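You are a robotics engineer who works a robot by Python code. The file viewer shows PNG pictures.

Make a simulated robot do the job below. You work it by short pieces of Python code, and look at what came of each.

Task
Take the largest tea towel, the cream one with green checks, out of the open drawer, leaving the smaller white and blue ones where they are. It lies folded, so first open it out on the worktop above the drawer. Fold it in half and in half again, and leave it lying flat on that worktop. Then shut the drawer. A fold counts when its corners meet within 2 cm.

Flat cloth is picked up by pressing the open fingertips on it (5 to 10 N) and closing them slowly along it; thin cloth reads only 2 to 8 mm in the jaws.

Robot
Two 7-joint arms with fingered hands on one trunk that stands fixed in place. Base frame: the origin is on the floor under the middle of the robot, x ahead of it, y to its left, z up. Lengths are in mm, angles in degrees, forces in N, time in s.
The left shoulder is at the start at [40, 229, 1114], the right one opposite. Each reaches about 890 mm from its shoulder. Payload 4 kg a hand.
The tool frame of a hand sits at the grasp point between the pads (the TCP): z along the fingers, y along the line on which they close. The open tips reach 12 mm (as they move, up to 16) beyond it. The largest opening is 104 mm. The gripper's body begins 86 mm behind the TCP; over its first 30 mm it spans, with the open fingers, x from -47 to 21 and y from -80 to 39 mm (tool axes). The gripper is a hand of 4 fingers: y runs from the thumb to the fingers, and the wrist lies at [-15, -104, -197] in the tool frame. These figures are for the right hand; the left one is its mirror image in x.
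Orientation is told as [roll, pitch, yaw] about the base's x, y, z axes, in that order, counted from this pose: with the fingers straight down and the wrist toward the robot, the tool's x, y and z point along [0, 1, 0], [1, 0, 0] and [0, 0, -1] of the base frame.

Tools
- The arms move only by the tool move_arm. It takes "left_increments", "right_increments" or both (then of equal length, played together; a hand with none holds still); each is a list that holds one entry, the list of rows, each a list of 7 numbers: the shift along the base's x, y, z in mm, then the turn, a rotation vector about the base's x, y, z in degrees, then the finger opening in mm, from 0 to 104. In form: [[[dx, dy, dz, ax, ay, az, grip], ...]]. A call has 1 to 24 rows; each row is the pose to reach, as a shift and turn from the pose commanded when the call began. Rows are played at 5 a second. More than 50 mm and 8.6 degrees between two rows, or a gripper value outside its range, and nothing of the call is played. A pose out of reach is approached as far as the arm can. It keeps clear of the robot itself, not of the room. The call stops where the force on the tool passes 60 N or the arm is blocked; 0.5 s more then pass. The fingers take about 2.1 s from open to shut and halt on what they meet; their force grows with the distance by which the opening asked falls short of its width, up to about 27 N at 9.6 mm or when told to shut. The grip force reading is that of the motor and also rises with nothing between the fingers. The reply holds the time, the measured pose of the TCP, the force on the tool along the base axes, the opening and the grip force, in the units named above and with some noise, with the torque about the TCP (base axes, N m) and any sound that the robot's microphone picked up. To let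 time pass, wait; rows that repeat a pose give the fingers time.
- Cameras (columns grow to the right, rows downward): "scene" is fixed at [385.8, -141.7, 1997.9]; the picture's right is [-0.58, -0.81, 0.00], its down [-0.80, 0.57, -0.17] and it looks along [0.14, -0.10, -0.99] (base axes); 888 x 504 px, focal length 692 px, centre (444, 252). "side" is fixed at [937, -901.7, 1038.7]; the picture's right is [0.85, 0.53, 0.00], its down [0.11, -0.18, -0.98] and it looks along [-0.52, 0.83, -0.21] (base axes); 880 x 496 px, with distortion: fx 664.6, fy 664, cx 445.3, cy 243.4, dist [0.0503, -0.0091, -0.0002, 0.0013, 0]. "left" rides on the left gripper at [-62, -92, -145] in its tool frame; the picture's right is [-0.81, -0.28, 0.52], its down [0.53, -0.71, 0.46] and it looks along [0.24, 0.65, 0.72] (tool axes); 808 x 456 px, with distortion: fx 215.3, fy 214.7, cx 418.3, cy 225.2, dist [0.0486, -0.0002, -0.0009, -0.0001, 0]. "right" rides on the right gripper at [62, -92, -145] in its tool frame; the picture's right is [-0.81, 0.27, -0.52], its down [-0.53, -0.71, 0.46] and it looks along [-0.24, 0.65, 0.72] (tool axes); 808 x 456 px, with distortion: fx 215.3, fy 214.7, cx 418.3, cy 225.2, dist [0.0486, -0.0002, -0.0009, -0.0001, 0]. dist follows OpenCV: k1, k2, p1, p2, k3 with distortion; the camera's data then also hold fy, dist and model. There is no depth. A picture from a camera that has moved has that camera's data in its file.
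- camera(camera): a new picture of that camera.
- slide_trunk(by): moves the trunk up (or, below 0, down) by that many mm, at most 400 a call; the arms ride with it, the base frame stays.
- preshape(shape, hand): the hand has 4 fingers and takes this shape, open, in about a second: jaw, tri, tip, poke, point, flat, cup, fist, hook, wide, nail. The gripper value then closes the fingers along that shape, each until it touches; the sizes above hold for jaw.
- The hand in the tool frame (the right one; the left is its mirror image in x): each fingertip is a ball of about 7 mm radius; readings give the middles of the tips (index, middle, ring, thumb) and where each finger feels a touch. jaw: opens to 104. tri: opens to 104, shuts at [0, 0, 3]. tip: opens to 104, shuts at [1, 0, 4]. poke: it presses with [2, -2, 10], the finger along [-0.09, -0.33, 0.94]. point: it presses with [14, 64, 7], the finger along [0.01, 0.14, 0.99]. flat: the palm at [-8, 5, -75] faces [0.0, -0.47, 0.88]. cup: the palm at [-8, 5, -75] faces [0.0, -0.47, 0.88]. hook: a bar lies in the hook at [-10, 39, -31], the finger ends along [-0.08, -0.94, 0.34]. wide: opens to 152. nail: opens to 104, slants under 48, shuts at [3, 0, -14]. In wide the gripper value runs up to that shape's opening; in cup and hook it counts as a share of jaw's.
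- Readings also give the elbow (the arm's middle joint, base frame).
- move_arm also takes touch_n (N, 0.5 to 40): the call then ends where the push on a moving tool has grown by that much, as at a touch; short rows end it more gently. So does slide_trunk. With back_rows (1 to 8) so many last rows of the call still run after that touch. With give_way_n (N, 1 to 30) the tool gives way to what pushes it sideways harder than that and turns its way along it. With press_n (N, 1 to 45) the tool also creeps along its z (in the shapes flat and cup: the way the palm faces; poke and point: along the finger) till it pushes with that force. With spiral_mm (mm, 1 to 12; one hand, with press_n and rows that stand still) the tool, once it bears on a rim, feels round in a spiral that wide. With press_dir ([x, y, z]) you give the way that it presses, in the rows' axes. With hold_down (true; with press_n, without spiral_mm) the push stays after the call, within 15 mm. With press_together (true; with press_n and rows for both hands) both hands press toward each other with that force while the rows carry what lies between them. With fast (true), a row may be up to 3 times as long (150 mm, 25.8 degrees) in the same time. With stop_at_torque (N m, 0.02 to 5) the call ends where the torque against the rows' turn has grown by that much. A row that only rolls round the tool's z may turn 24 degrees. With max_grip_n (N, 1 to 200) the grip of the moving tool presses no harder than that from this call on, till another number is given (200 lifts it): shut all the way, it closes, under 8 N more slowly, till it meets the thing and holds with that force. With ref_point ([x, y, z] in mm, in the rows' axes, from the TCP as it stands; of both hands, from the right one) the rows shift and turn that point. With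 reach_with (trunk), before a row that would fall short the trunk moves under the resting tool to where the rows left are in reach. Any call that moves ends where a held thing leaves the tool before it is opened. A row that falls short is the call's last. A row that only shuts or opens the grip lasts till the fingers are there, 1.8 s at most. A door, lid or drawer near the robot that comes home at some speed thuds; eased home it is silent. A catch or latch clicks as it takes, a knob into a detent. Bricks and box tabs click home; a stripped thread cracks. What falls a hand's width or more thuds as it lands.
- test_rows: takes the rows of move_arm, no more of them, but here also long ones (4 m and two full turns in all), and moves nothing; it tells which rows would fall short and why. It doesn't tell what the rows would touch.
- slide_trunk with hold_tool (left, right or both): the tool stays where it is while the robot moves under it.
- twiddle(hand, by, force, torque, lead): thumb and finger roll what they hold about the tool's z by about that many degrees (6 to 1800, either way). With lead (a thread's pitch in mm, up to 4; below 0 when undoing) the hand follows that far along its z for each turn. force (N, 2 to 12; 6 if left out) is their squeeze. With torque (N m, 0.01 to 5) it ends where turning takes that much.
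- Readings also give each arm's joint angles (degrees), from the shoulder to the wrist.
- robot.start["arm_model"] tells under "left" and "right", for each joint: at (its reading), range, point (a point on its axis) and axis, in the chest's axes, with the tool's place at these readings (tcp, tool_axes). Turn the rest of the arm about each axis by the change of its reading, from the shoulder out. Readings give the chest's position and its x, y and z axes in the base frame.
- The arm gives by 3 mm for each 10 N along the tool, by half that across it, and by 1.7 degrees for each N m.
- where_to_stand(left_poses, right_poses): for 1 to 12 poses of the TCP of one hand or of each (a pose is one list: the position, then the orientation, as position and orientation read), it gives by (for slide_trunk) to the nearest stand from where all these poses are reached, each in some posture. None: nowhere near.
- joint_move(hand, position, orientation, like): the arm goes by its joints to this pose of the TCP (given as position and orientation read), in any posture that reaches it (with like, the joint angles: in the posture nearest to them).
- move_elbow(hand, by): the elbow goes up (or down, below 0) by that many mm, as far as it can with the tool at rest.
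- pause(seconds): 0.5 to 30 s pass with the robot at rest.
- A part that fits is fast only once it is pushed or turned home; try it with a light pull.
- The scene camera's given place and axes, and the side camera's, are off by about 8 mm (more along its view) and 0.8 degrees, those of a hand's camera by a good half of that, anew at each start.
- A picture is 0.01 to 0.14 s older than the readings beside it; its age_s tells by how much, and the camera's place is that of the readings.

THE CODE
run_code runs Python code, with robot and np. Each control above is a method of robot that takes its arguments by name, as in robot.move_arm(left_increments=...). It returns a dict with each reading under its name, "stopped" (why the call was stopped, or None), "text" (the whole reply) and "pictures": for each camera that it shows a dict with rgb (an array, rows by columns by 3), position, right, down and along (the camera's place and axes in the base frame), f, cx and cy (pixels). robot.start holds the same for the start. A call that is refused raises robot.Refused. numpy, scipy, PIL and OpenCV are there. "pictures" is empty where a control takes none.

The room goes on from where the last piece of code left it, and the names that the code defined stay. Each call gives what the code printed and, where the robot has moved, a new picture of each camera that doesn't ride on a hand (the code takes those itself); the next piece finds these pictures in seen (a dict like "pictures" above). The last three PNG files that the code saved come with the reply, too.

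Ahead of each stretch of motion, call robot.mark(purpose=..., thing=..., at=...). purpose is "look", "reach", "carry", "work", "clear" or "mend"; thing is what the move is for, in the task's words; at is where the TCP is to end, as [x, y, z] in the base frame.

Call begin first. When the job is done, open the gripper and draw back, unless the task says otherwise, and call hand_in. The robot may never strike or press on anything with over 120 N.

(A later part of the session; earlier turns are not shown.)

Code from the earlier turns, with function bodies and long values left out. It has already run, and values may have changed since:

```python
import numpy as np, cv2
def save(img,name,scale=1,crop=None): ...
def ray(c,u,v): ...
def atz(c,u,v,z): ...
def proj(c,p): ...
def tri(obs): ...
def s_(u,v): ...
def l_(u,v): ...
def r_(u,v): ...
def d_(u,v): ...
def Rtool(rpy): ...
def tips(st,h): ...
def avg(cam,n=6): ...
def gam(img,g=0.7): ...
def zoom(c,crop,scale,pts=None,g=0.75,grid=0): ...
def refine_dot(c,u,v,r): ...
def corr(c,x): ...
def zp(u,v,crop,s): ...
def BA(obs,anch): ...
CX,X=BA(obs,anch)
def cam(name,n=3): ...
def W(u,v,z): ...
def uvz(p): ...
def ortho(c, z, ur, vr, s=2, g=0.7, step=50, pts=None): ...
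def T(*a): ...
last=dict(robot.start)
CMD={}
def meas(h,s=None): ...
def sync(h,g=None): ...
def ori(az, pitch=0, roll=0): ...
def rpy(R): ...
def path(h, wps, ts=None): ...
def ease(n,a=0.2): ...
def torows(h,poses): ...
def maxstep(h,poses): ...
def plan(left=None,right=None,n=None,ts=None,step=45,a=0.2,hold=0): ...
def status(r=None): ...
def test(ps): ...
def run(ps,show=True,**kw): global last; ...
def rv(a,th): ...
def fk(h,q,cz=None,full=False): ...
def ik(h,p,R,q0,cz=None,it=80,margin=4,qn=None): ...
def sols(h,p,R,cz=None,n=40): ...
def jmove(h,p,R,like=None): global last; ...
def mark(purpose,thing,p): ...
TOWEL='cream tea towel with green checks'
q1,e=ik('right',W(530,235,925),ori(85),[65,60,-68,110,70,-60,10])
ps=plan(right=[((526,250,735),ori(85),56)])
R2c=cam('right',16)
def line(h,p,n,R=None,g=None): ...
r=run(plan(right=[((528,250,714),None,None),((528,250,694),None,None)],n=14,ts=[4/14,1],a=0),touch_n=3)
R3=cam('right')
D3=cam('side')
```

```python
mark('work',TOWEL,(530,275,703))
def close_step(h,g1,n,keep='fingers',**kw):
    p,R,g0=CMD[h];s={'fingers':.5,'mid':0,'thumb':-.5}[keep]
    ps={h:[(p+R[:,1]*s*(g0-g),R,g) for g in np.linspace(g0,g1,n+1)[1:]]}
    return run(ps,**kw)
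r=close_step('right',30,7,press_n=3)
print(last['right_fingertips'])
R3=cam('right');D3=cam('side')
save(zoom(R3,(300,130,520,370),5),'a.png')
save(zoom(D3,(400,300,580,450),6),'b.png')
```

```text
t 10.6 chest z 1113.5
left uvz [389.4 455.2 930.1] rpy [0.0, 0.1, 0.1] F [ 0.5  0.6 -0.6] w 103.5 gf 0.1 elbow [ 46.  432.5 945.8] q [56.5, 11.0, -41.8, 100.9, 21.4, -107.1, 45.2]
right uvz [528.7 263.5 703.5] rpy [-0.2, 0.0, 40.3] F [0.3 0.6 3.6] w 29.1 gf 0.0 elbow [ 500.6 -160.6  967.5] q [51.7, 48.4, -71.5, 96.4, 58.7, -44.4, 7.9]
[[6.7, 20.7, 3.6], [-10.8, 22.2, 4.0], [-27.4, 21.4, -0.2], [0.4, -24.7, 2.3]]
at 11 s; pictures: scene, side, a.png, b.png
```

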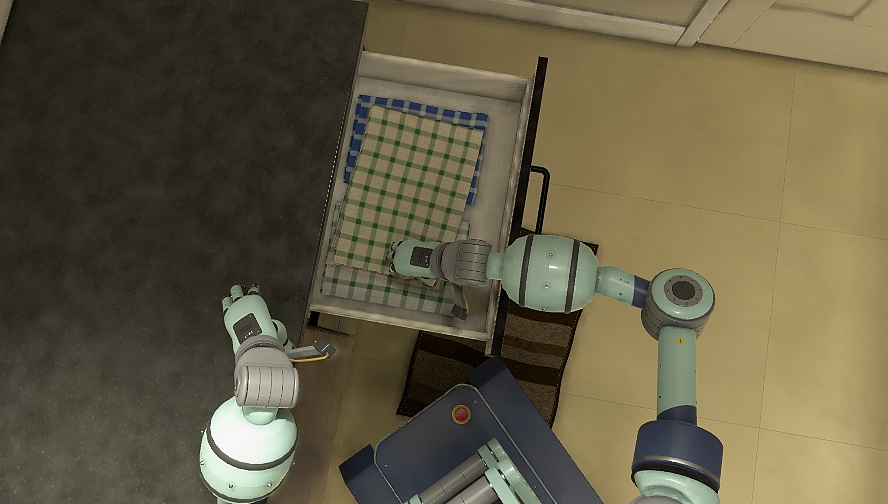

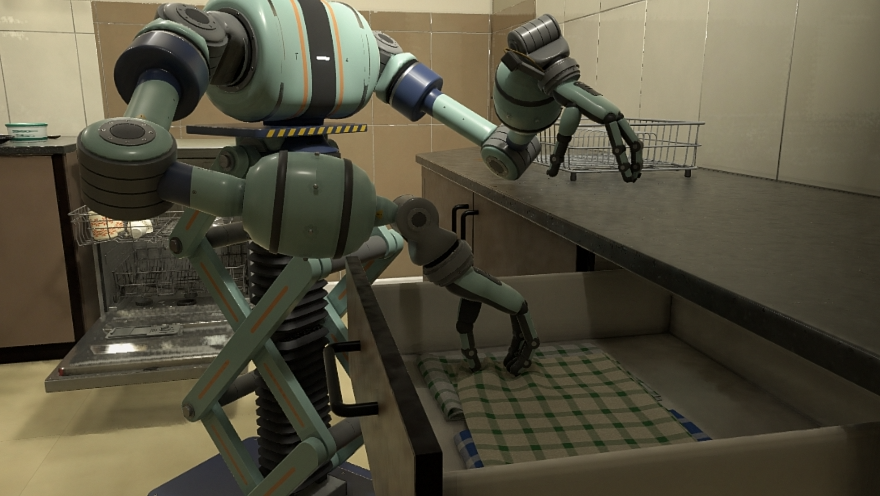

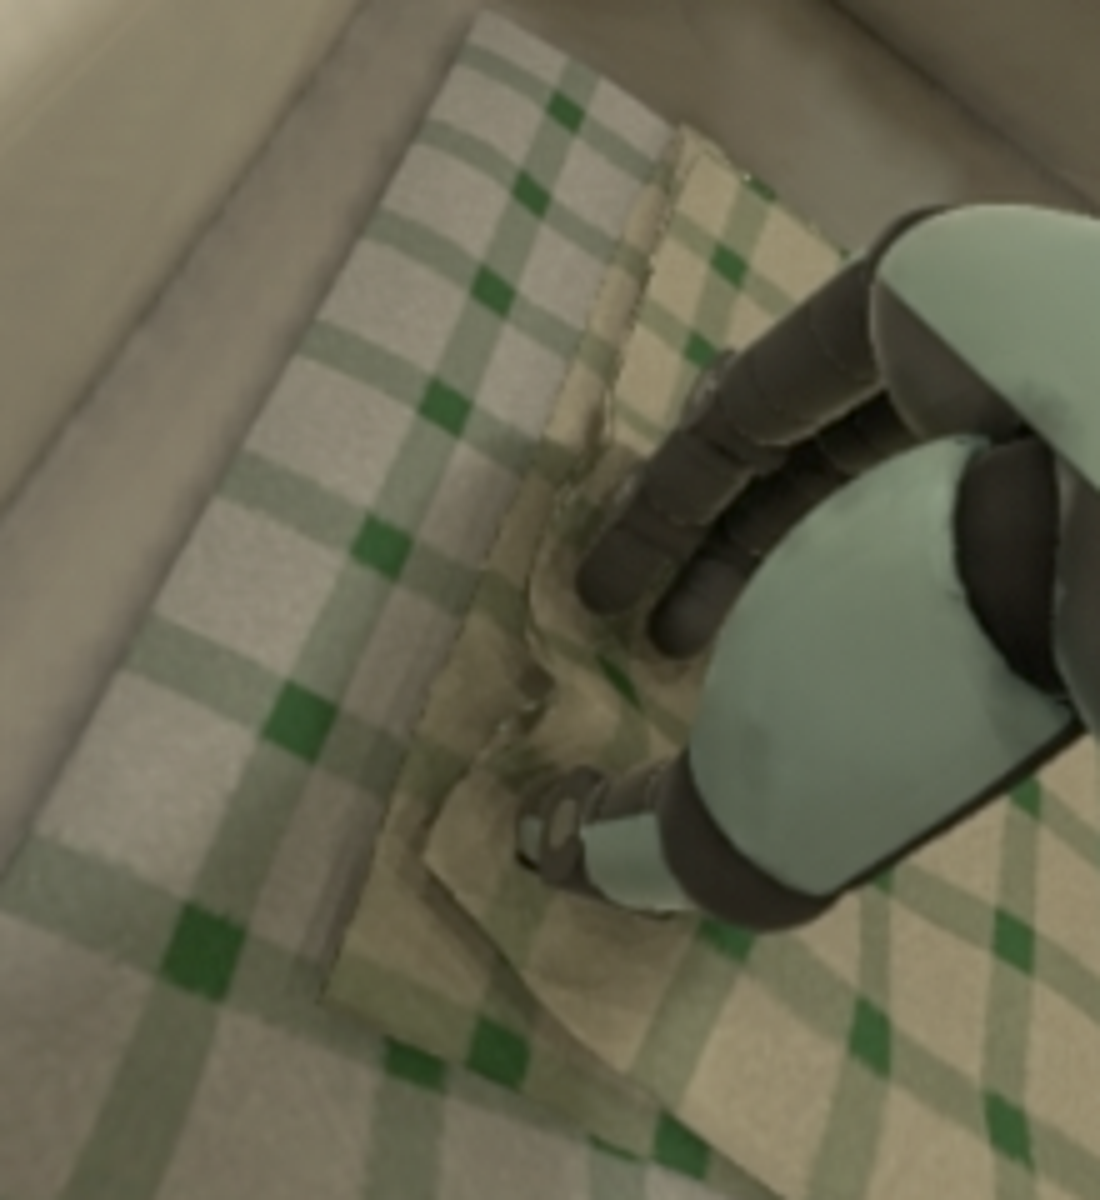

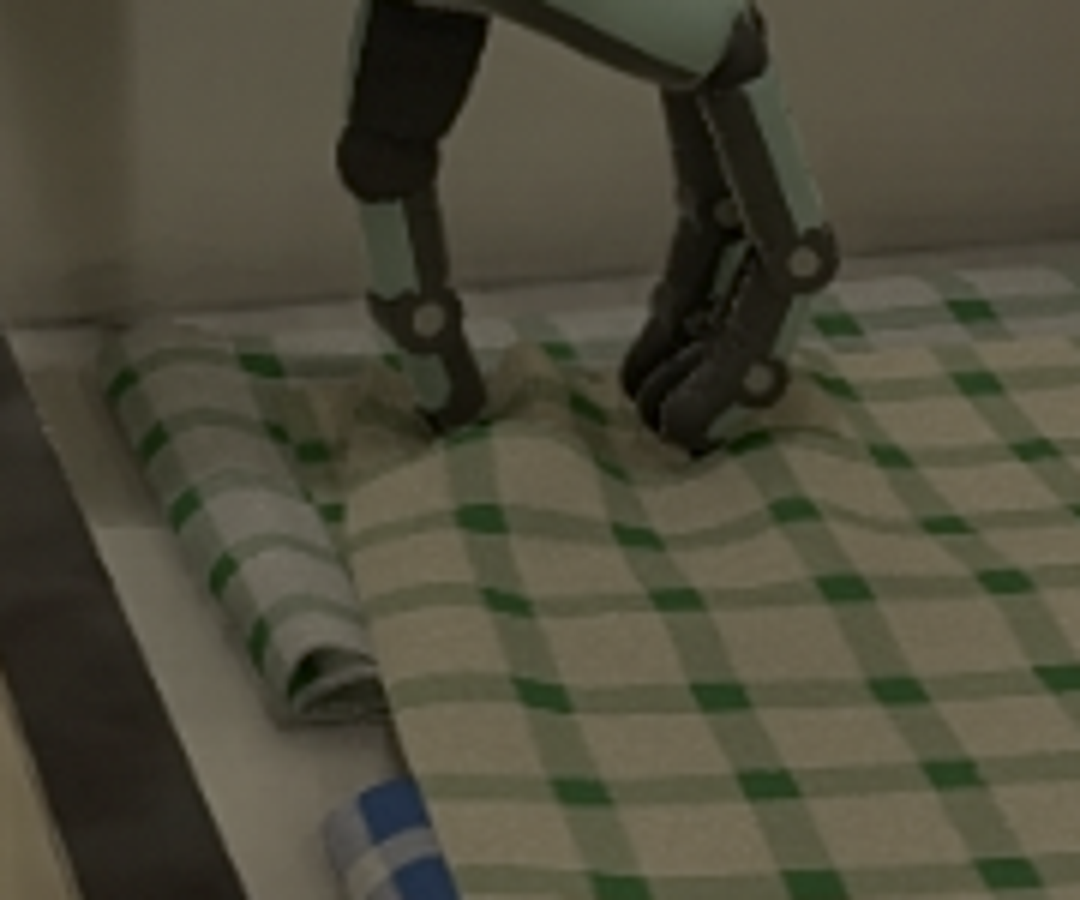

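```python
r=close_step('right',0,8,keep='mid',press_n=3)
print(last['right_fingertips'])
R3=cam('right')
p=uvz(CMD['right'][0])
mark('carry',TOWEL,(560,275,800))
r=run(plan(right=[((p[0]+8,p[1]+4,770),None,0)],n=5))
print(r['text'][r['text'].find('right_position'):])
R4=cam('right');D3=cam('side');L4=cam('left')
save(np.hstack([zoom(R3,(300,130,520,370),4),zoom(R4,(300,160,520,400),4)]),'a.png')
save(zoom(D3,(400,240,640,460),5),'b.png')
save(zoom(L4,(500,100,808,380),4),'c.png')
```

```text
t 13.7 chest z 1113.5
left uvz [389.5 455.2 930.1] rpy [0.0, 0.1, 0.1] F [-0.  -0.3  0.4] w 103.5 gf 0.1 elbow [ 46.  432.5 945.8] q [56.5, 11.0, -41.8, 100.9, 21.4, -107.1, 45.2]
right uvz [529.8 261.9 703.7] rpy [-0.1, 0.0, 40.3] F [-0.2 -1.2  3. ] w 7.0 gf 27.3 elbow [ 501.6 -159.5  967.8] q [51.6, 48.4, -71.4, 96.3, 58.8, -44.4, 7.7]
[[4.1, 11.6, 3.3], [-9.7, 9.8, 2.5], [-26.7, 6.7, 1.1], [-0.2, -4.6, 1.3]]
t 15.4 chest z 1113.5
left uvz [389.7 455.4 929.9] rpy [0.0, 0.1, 0.1] F [-0.4  0.   0.3] w 103.5 gf 0.0 elbow [ 46.  432.5 945.8] q [56.5, 11.0, -41.8, 100.9, 21.4, -107.1, 45.2]
right uvz [536.6 266.5 767.6] rpy [-0.2, 0.0, 40.3] F [-0.5 -0.4 -0.3] w 4.6 gf 27.3 elbow [ 510.8 -166.1  990.9] q [56.8, 50.4, -68.7, 100.6, 63.4, -51.4, 8.0]
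right_position: [568.5, -189.0, 767.6]
right_orientation: [-0.2, 0.0, 40.3]
right_wrist_force: [-0.6, 0.1, -0.3]
right_wrist_torque: [0.0, 0.02, 0.05]
right_gripper_width: 4.6
right_grasp_force: 27.3
right_shape: jaw
right_fingertips: [[0.9, 10.6, 2.9], [-12.6, 9.4, 3.3], [-26.2, 5.0, 1.4], [-1.4, -5.5, 0.9]]
right_joint angles: [56.8, 50.4, -68.7, 100.6, 63.4, -51.4, 8.0]
right_elbow: [245.4, -477.8, 990.9]
right joints allow a turn about the tool's z of: [170.0, -160.0]
trunk travel left (down, up): [-319.0, 188.0]
chest position: [16.0, -0.9, 1113.5]
chest axes: [[0.9999, 0.0001, -0.0138], [-0.0001, 1.0, 0.0], [0.0138, 0.0, 0.9999]]
at 16 s; pictures: scene, side, a.png, b.png, c.png
```

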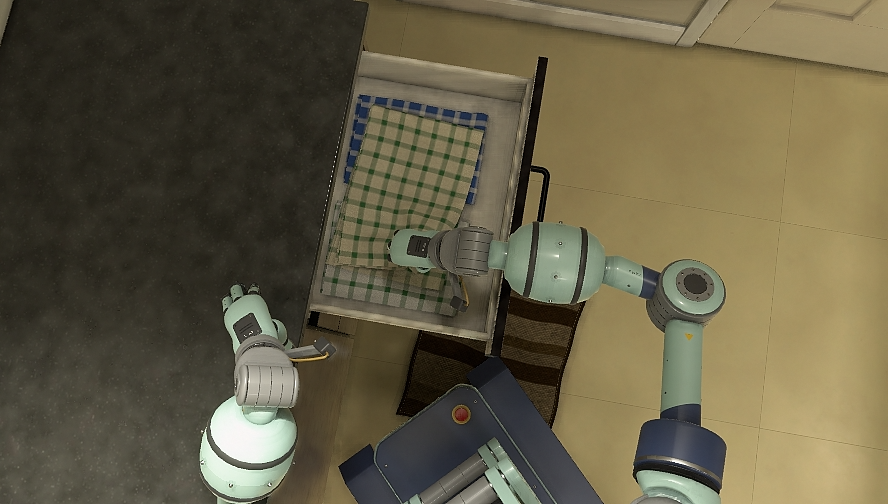

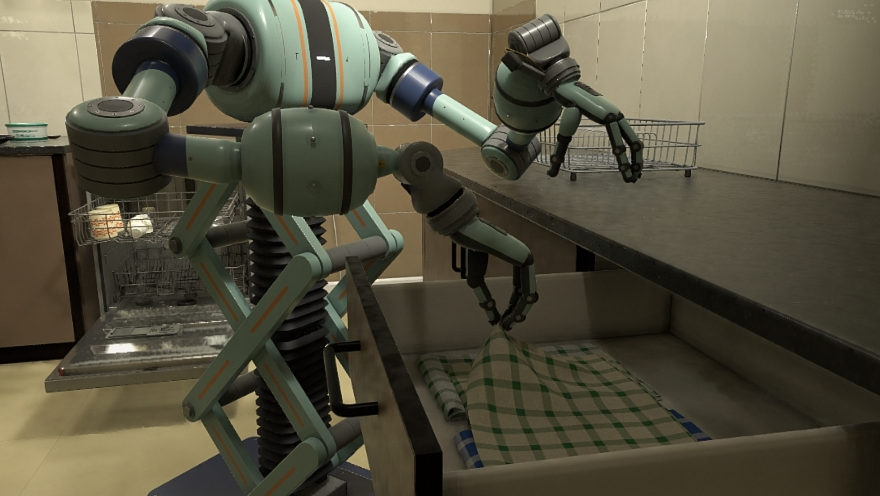

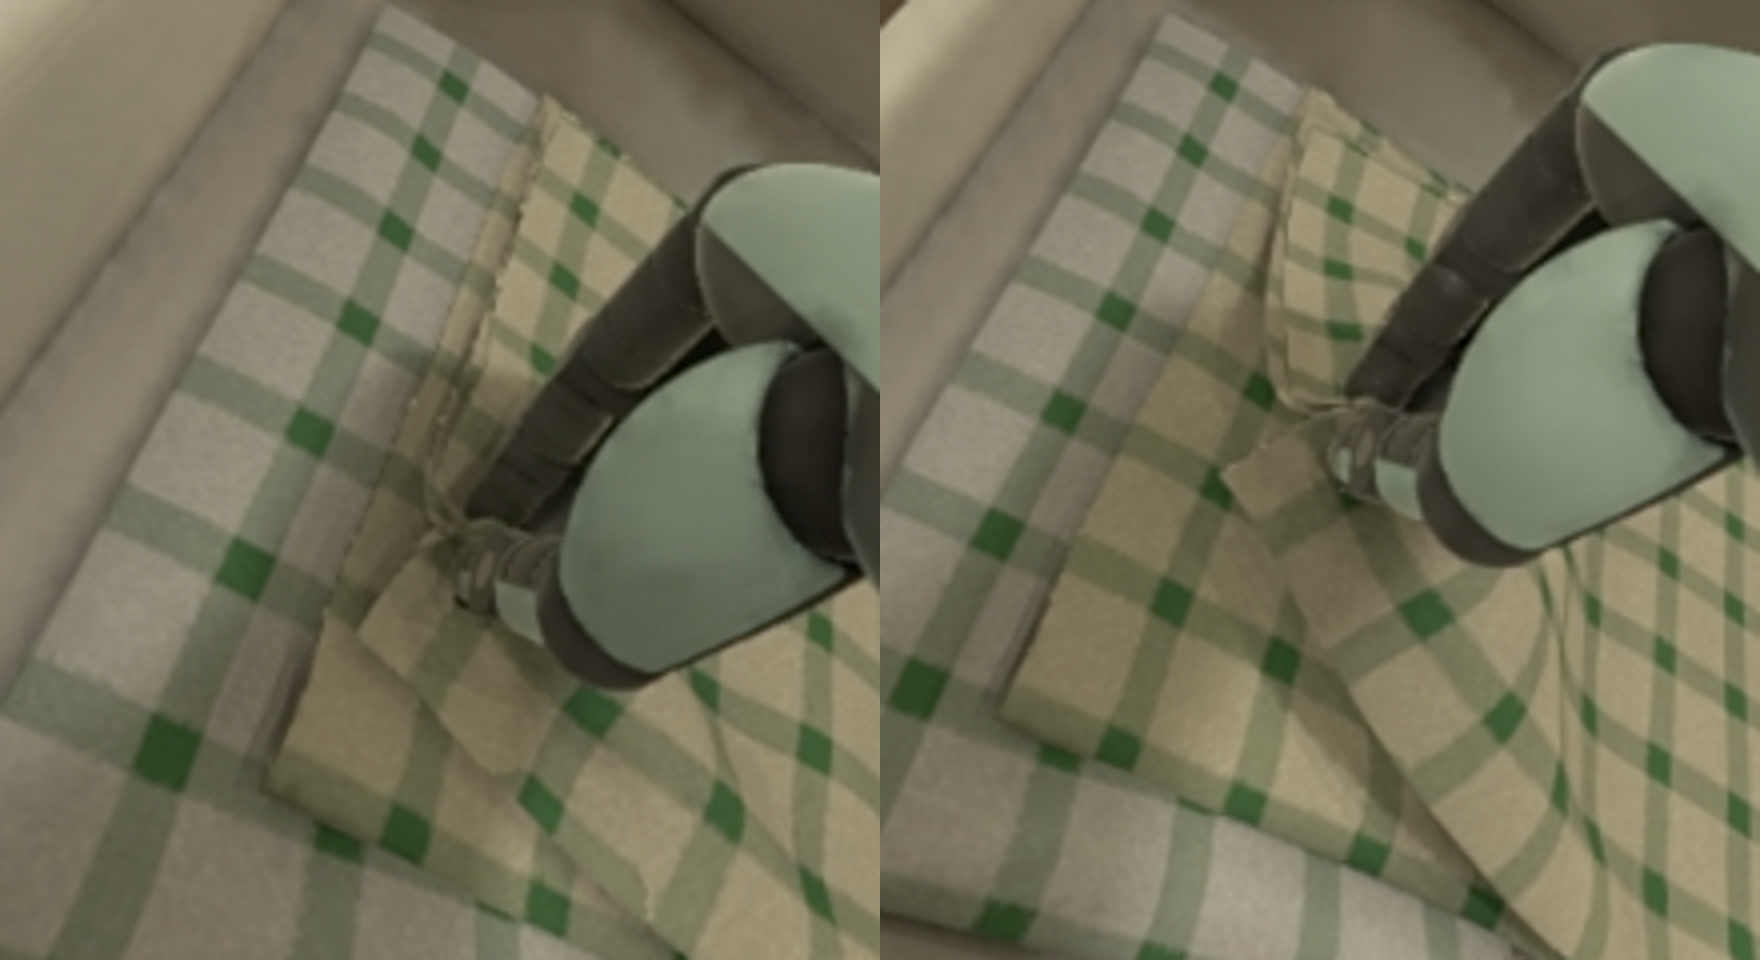

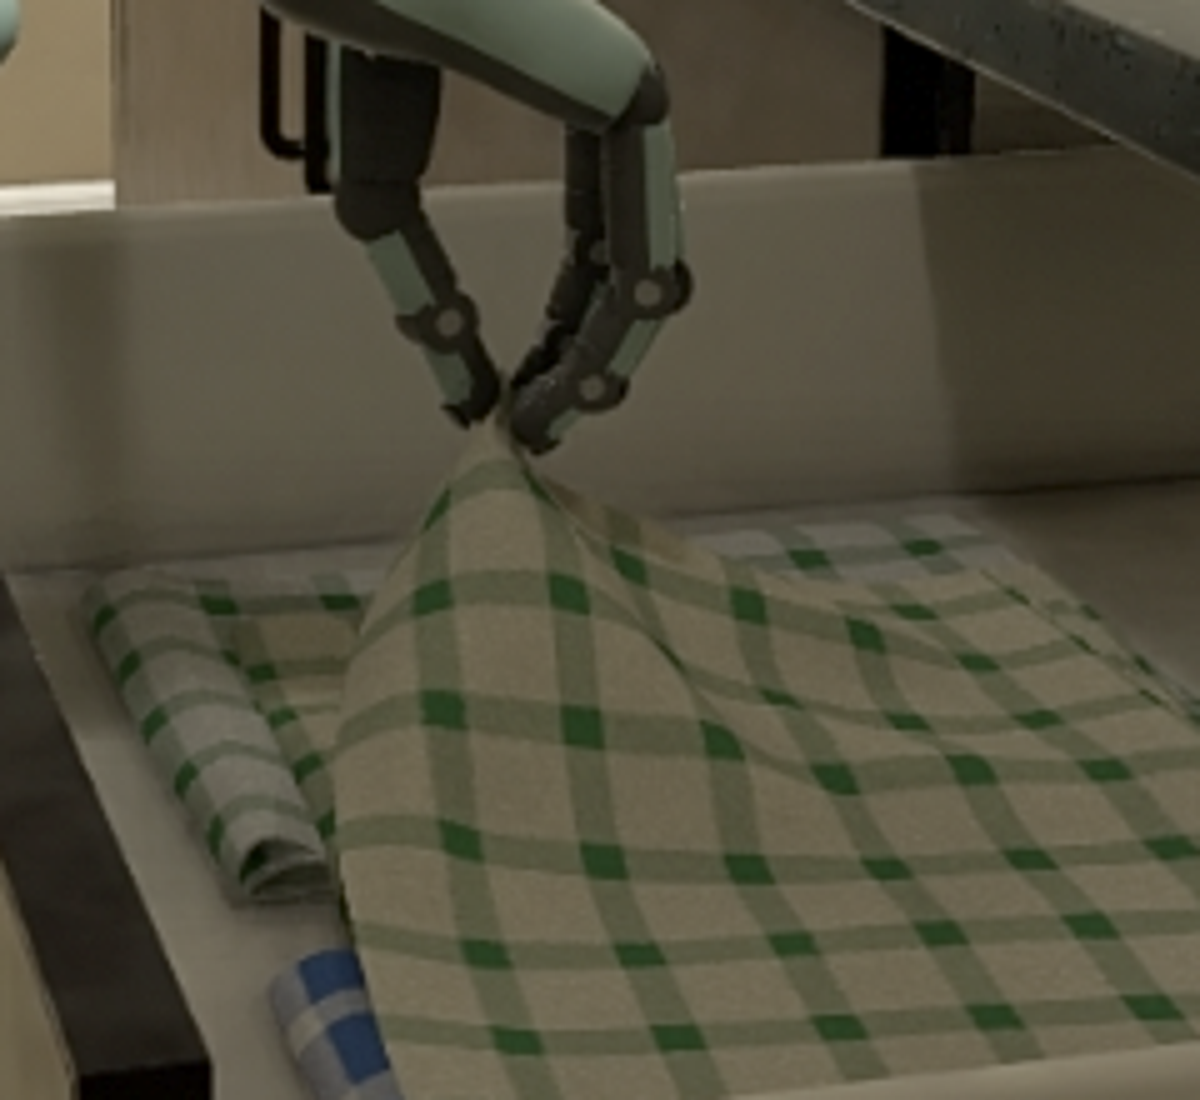

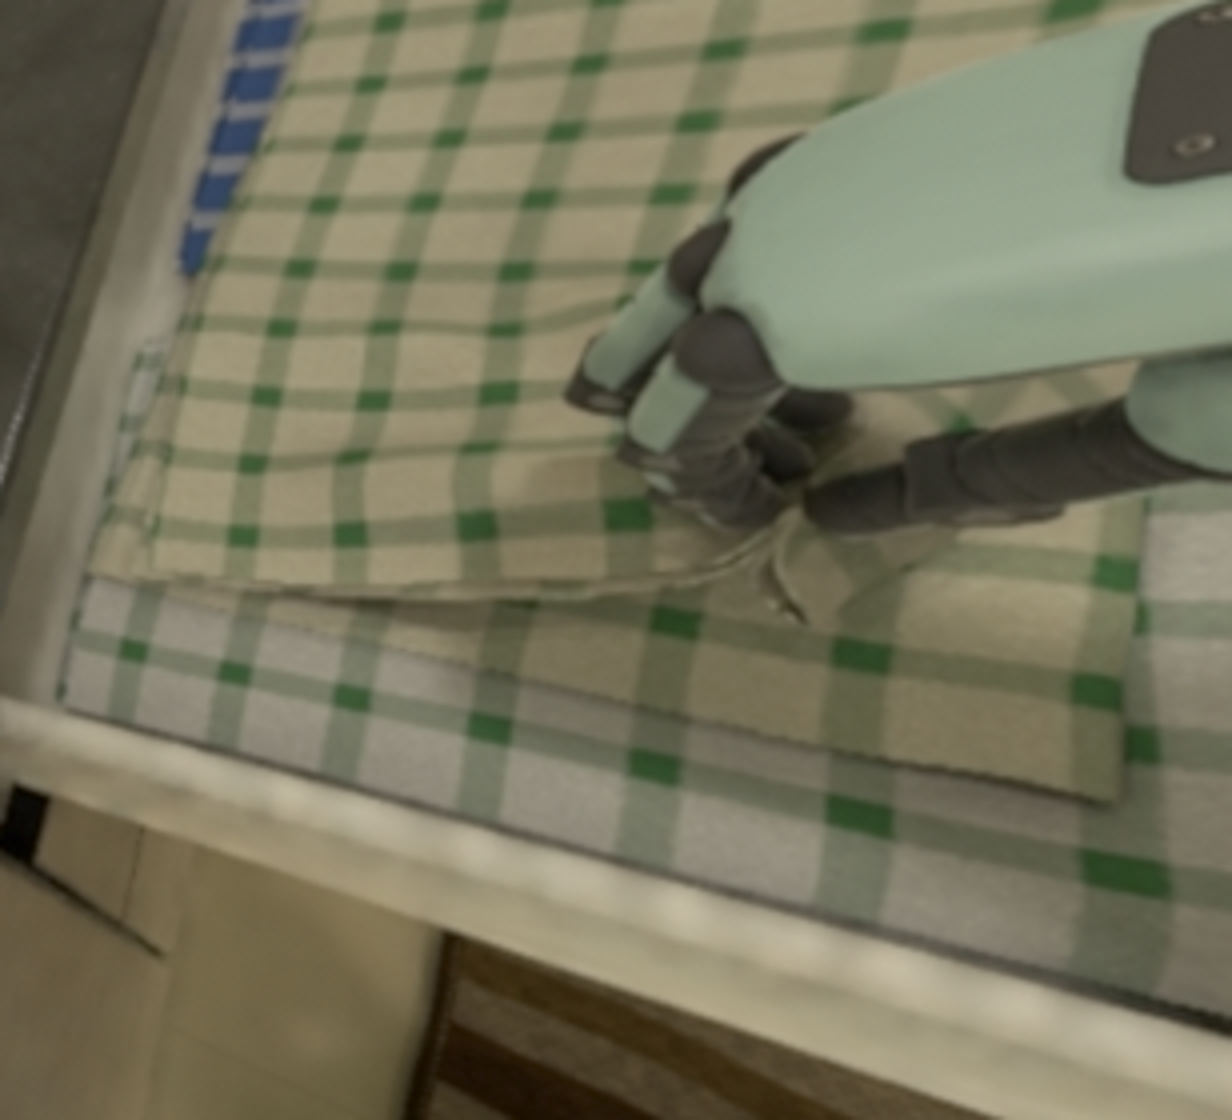

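```python
def slide(by,**kw):
    global last
    z0=last['chest position'][2]
    r=robot.slide_trunk(by=by,**kw);last=r
    for h in ('left','right'):
        if kw.get('hold_tool') in (h,'both'): continue
        d=meas(h)[0]-CMD[h][0]
        if abs(d[2]-by)<4 and np.linalg.norm(d[:2])<4: CMD[h][0]=CMD[h][0]+[0,0,by]
        else: sync(h)
    status();return r
for p,R in [((600,300,1590),ori(70,55)),((150,560,1590),ori(95,70)),((150,560,1590),ori(100,55))]:
    q,e=ik('right',W(*p),R,[110,40,-50,80,60,-60,10],cz=1298);print(q.round(0),round(e,1),uvz(fk('right',q,1298,True)[2][3]))
save(np.hstack([zoom(R4,(370,220,450,320),9),zoom(L4,(630,190,740,290),9)]),'a.png')
```

```text
[100.  43. -45.  87.  66. -54.  20.] 0.1 [ 528.8 -107.7 1367.3]
[102.  -9. -56.  81.  18. -44.  60.] 0.0 [ 367.4  150.6 1384.1]
[110.  -9. -55.  70.  50. -45.  39.] 0.0 [ 356.3  139.2 1430.8]
at 16 s; pictures: a.png
```

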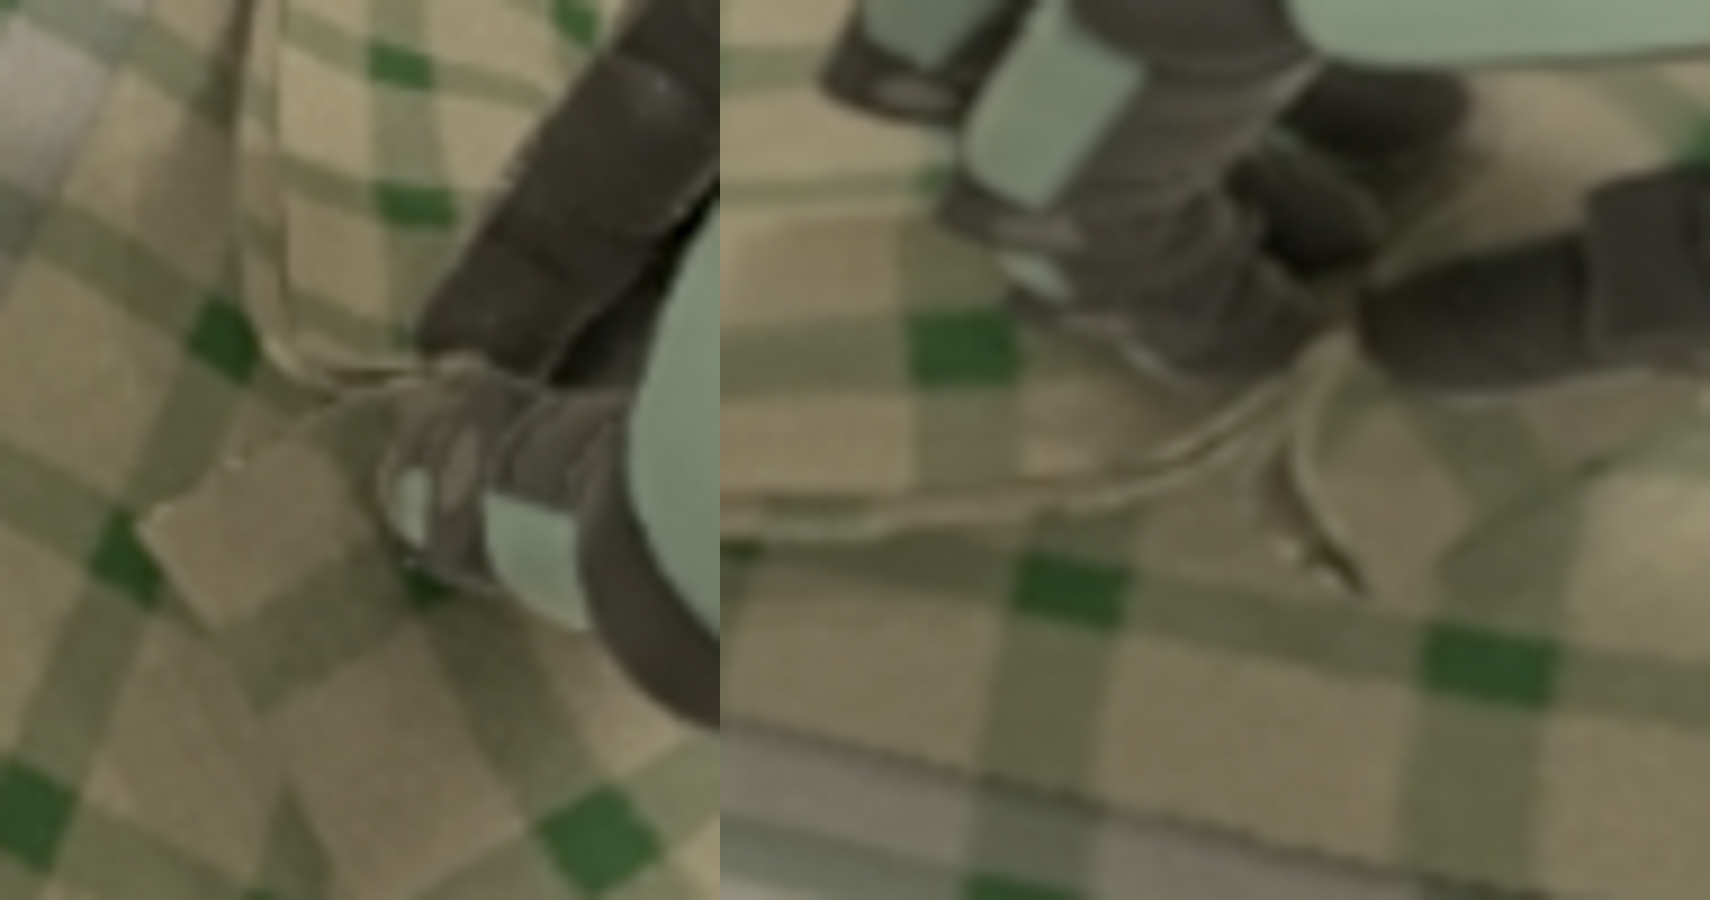

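```python
mark('carry',TOWEL,(600,300,1590))
r=slide(183)
print(r['text'][-300:])
ps=plan(right=[((610,285,1150),ori(82,12),0),((610,295,1380),ori(76,35),0),((600,300,1590),ori(70,55),0)],step=42)
test(ps)
Da=cam('side',1)
save(Da['rgb'],'a.png')
```

```text
t 18.4 chest z 1294.2
left uvz [ 389.9  454.9 1111.2] rpy [0.0, 0.2, 0.1] F [-0.6  0.1  0.5] w 103.5 gf 0.1 elbow [  44.9  433.9 1124.8] q [56.3, 11.1, -41.6, 101.4, 21.4, -107.5, 45.3]
right uvz [537.8 267.  949.9] rpy [-0.1, 0.1, 40.3] F [ 0.1 -0.6 -0.3] w 4.6 gf 27.2 elbow [ 514.4 -162.8 1175.9] q [57.0, 50.7, -69.2, 101.0, 63.4, -51.2, 8.4]
6.2, 5.0, 1.4], [-1.4, -5.5, 0.9]]
right_joint angles: [57.0, 50.7, -69.2, 101.0, 63.4, -51.2, 8.4]
right_elbow: [250.3, -478.0, 1175.9]
trunk travel left (down, up): [-502.0, 5.0]
chest position: [19.1, 0.7, 1294.2]
chest axes: [[0.9999, 0.0, -0.0141], [0.0, 1.0, 0.0001], [0.0141, -0.0001, 0.9999]]
19 rows: every row is in reach
right fingertips at the last pose, as now bent (base frame): [[644.0, -204.0, 1595.0], [649.0, -216.0, 1593.0], [652.0, -232.0, 1591.0], [636.0, -211.0, 1583.0]]
at 19 s; pictures: scene, side, a.png
```

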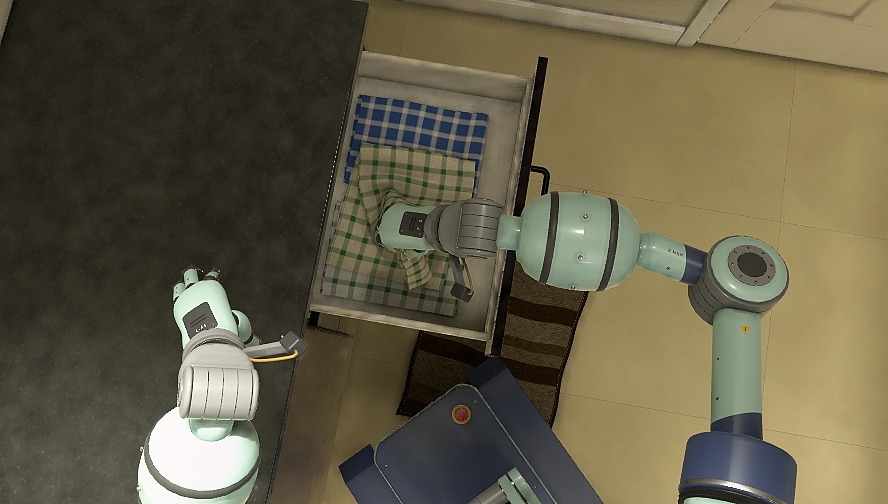

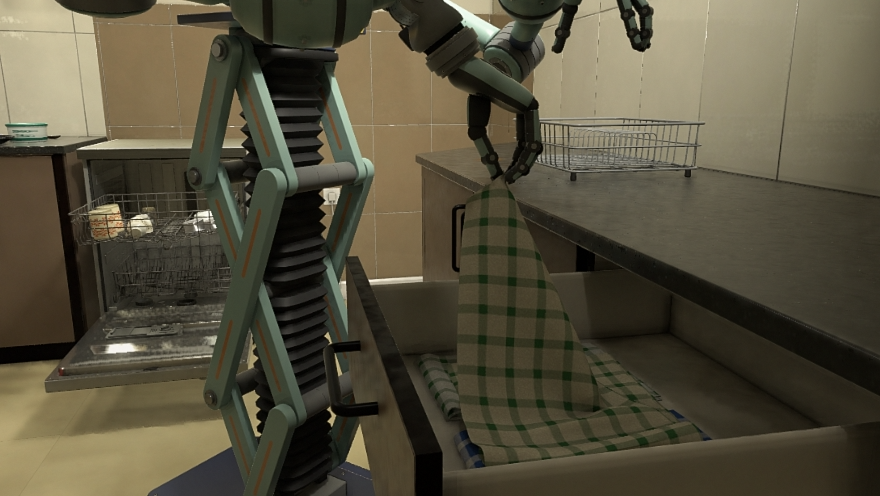

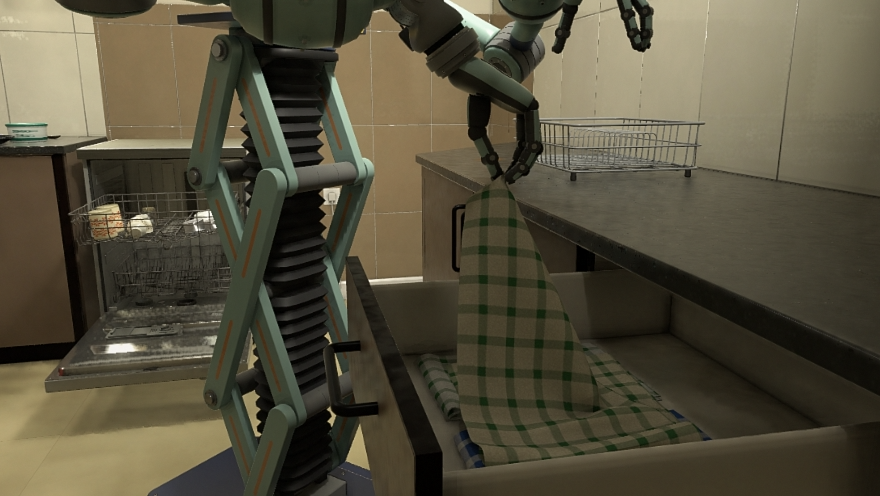

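```python
r=run(ps)
seq=[robot.camera(camera='side')['pictures']['side'] for i in range(1)]
import time
for i in range(5):
    time.sleep(0.25);seq.append(robot.camera(camera='side')['pictures']['side'])
save(np.hstack([gam(s['rgb'])[0:400,420:680] for s in seq]),'a.png')
L5=cam('left');R5=cam('right')
save(L5['rgb'],'b.png',2);save(R5['rgb'],'c.png',2)
```

```text
t 24.5 chest z 1294.1
left uvz [ 388.7  454.7 1112.4] rpy [0.0, 0.1, 0.1] F [ 0.6 -0.3  0. ] w 103.5 gf 0.0 elbow [  44.9  433.9 1124.8] q [56.4, 11.0, -41.6, 101.5, 21.4, -107.6, 45.2]
right uvz [ 600.4  300.4 1587.9] rpy [0.2, -54.9, 24.8] F [-1.  -0.4 -0.9] w 3.7 gf 27.6 elbow [ 526.4 -115.1 1366.4] q [101.1, 44.5, -44.6, 90.2, 65.5, -56.1, 21.8]
at 28 s; pictures: scene, side, a.png, b.png, c.png
```

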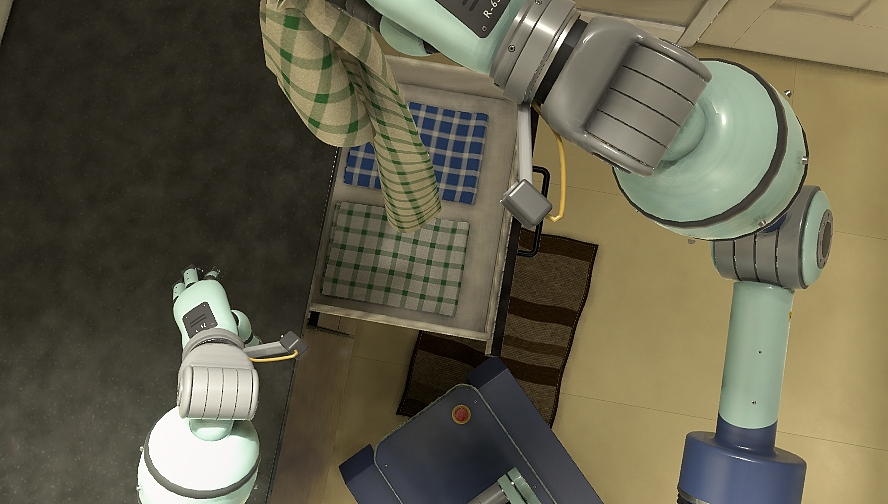

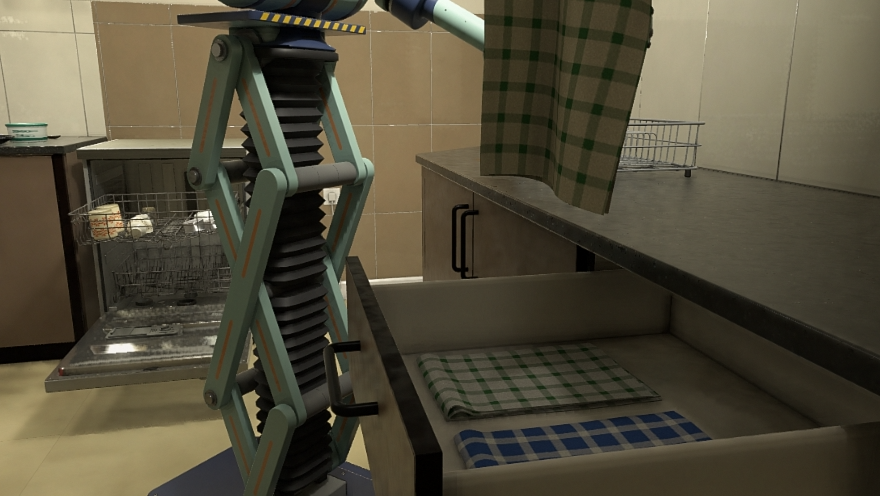

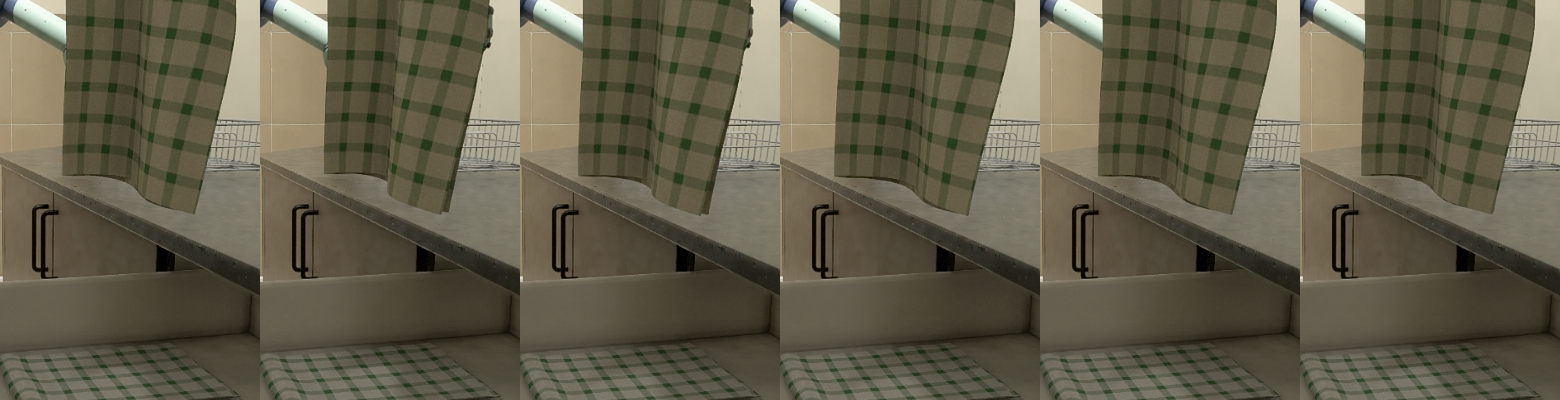

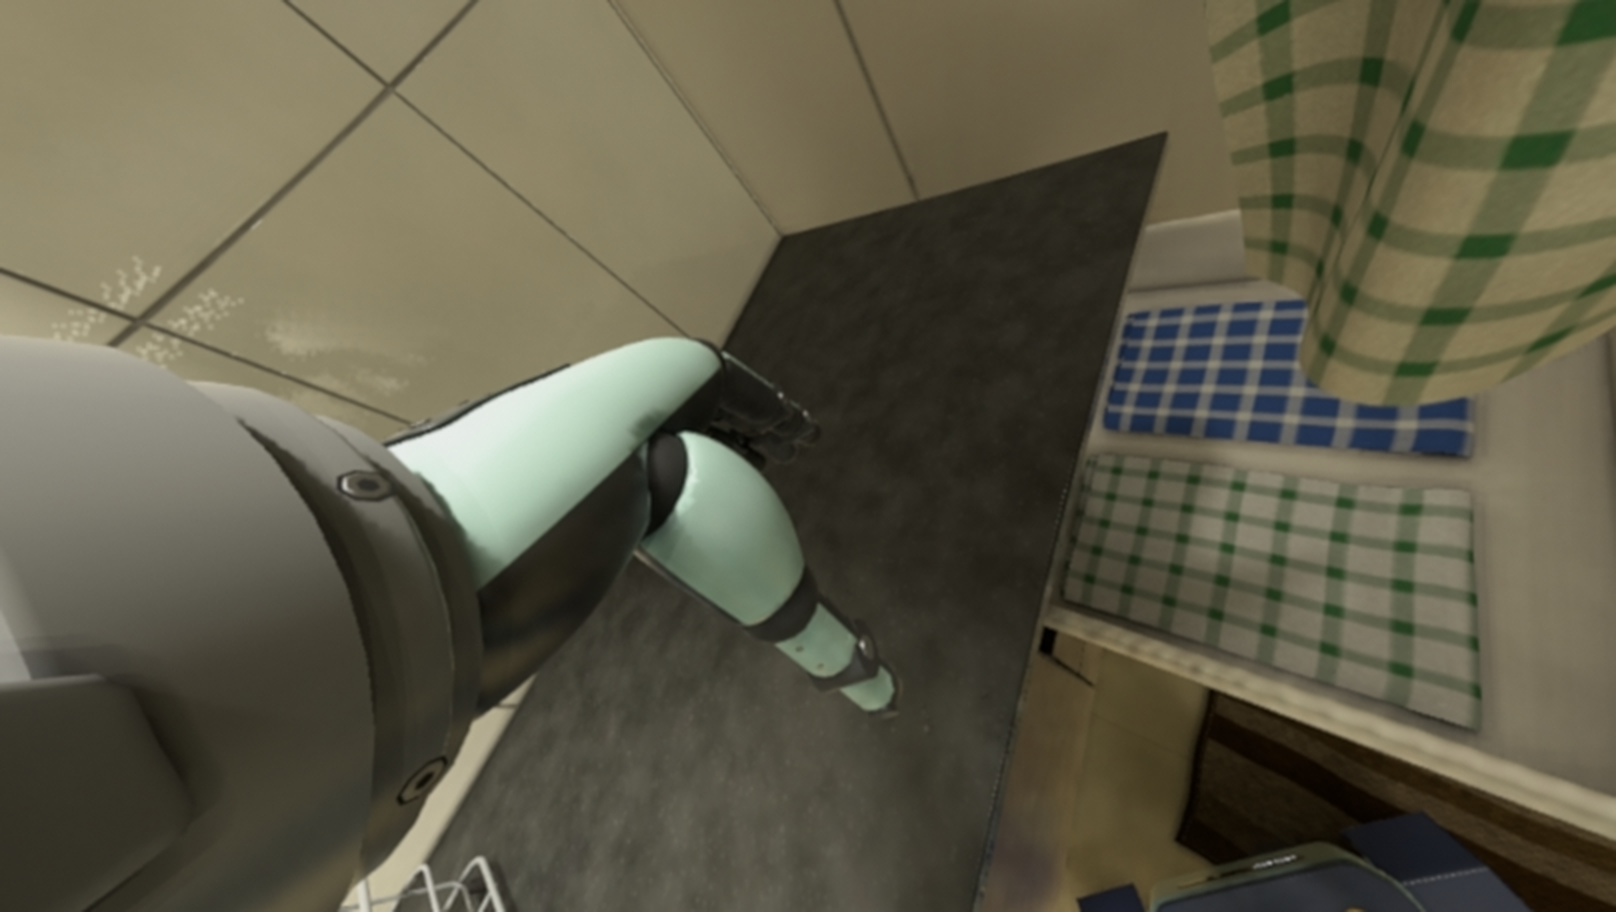

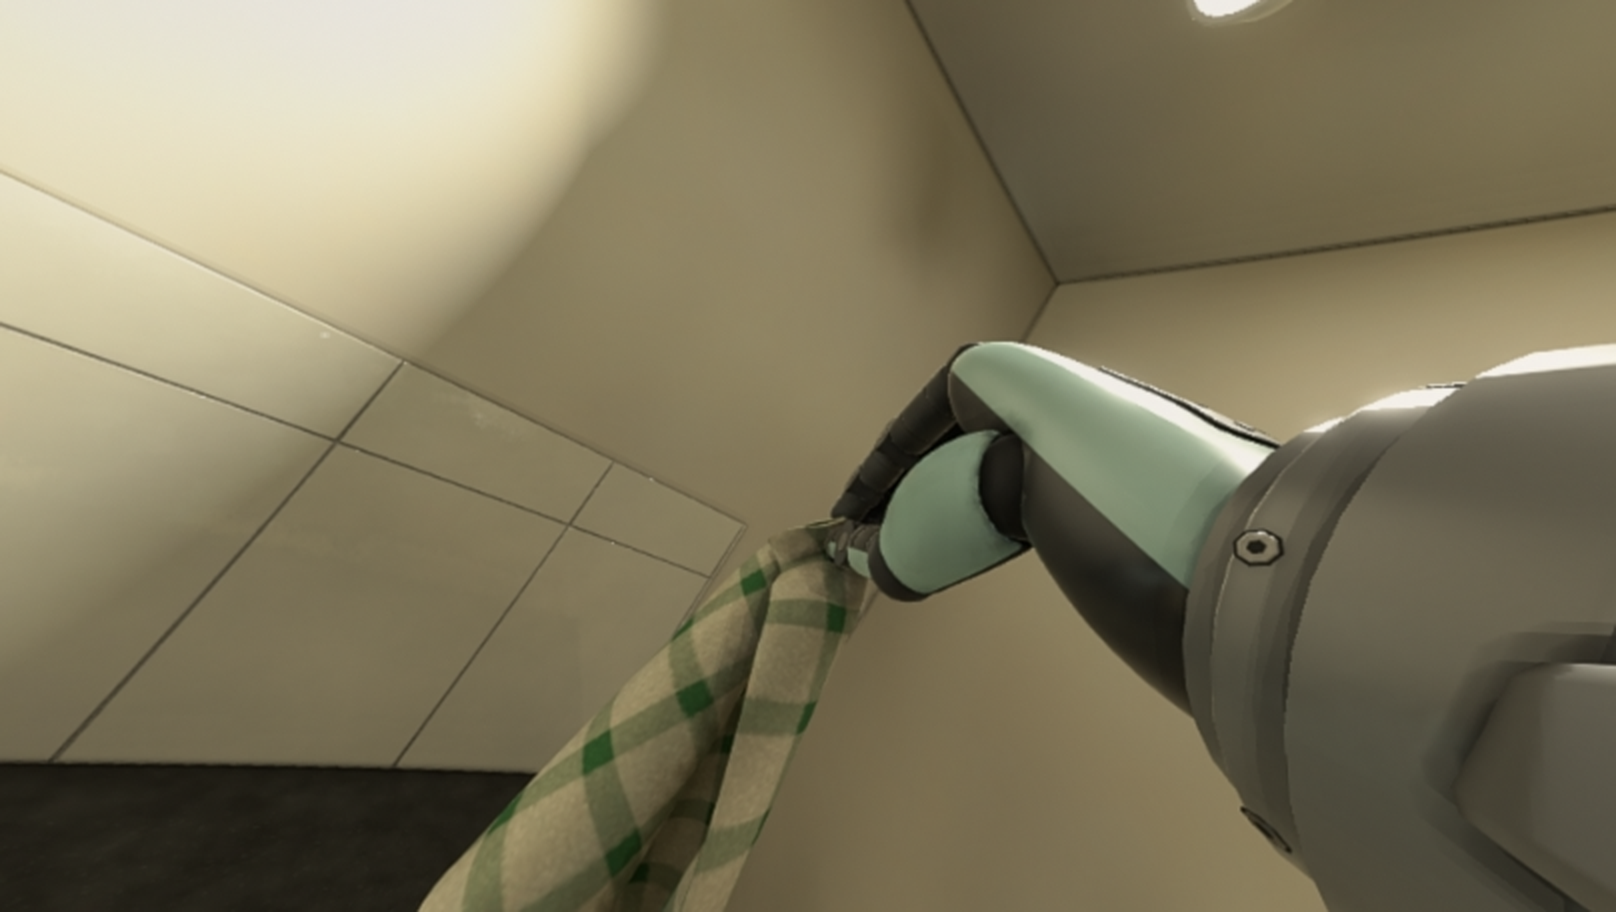

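```python
S5=cam('scene');D5=cam('side');L5=cam('left');R5=cam('right')
save(zoom(S5,(240,0,480,250),5),'a.png')
save(zoom(D5,(460,0,680,240),5,g=0.6),'b.png')
save(np.hstack([zoom(L5,(560,0,808,260),3.5),zoom(R5,(180,196,480,456),3.5)]),'c.png')
```

```text
at 29 s; pictures: a.png, b.png, c.png
```

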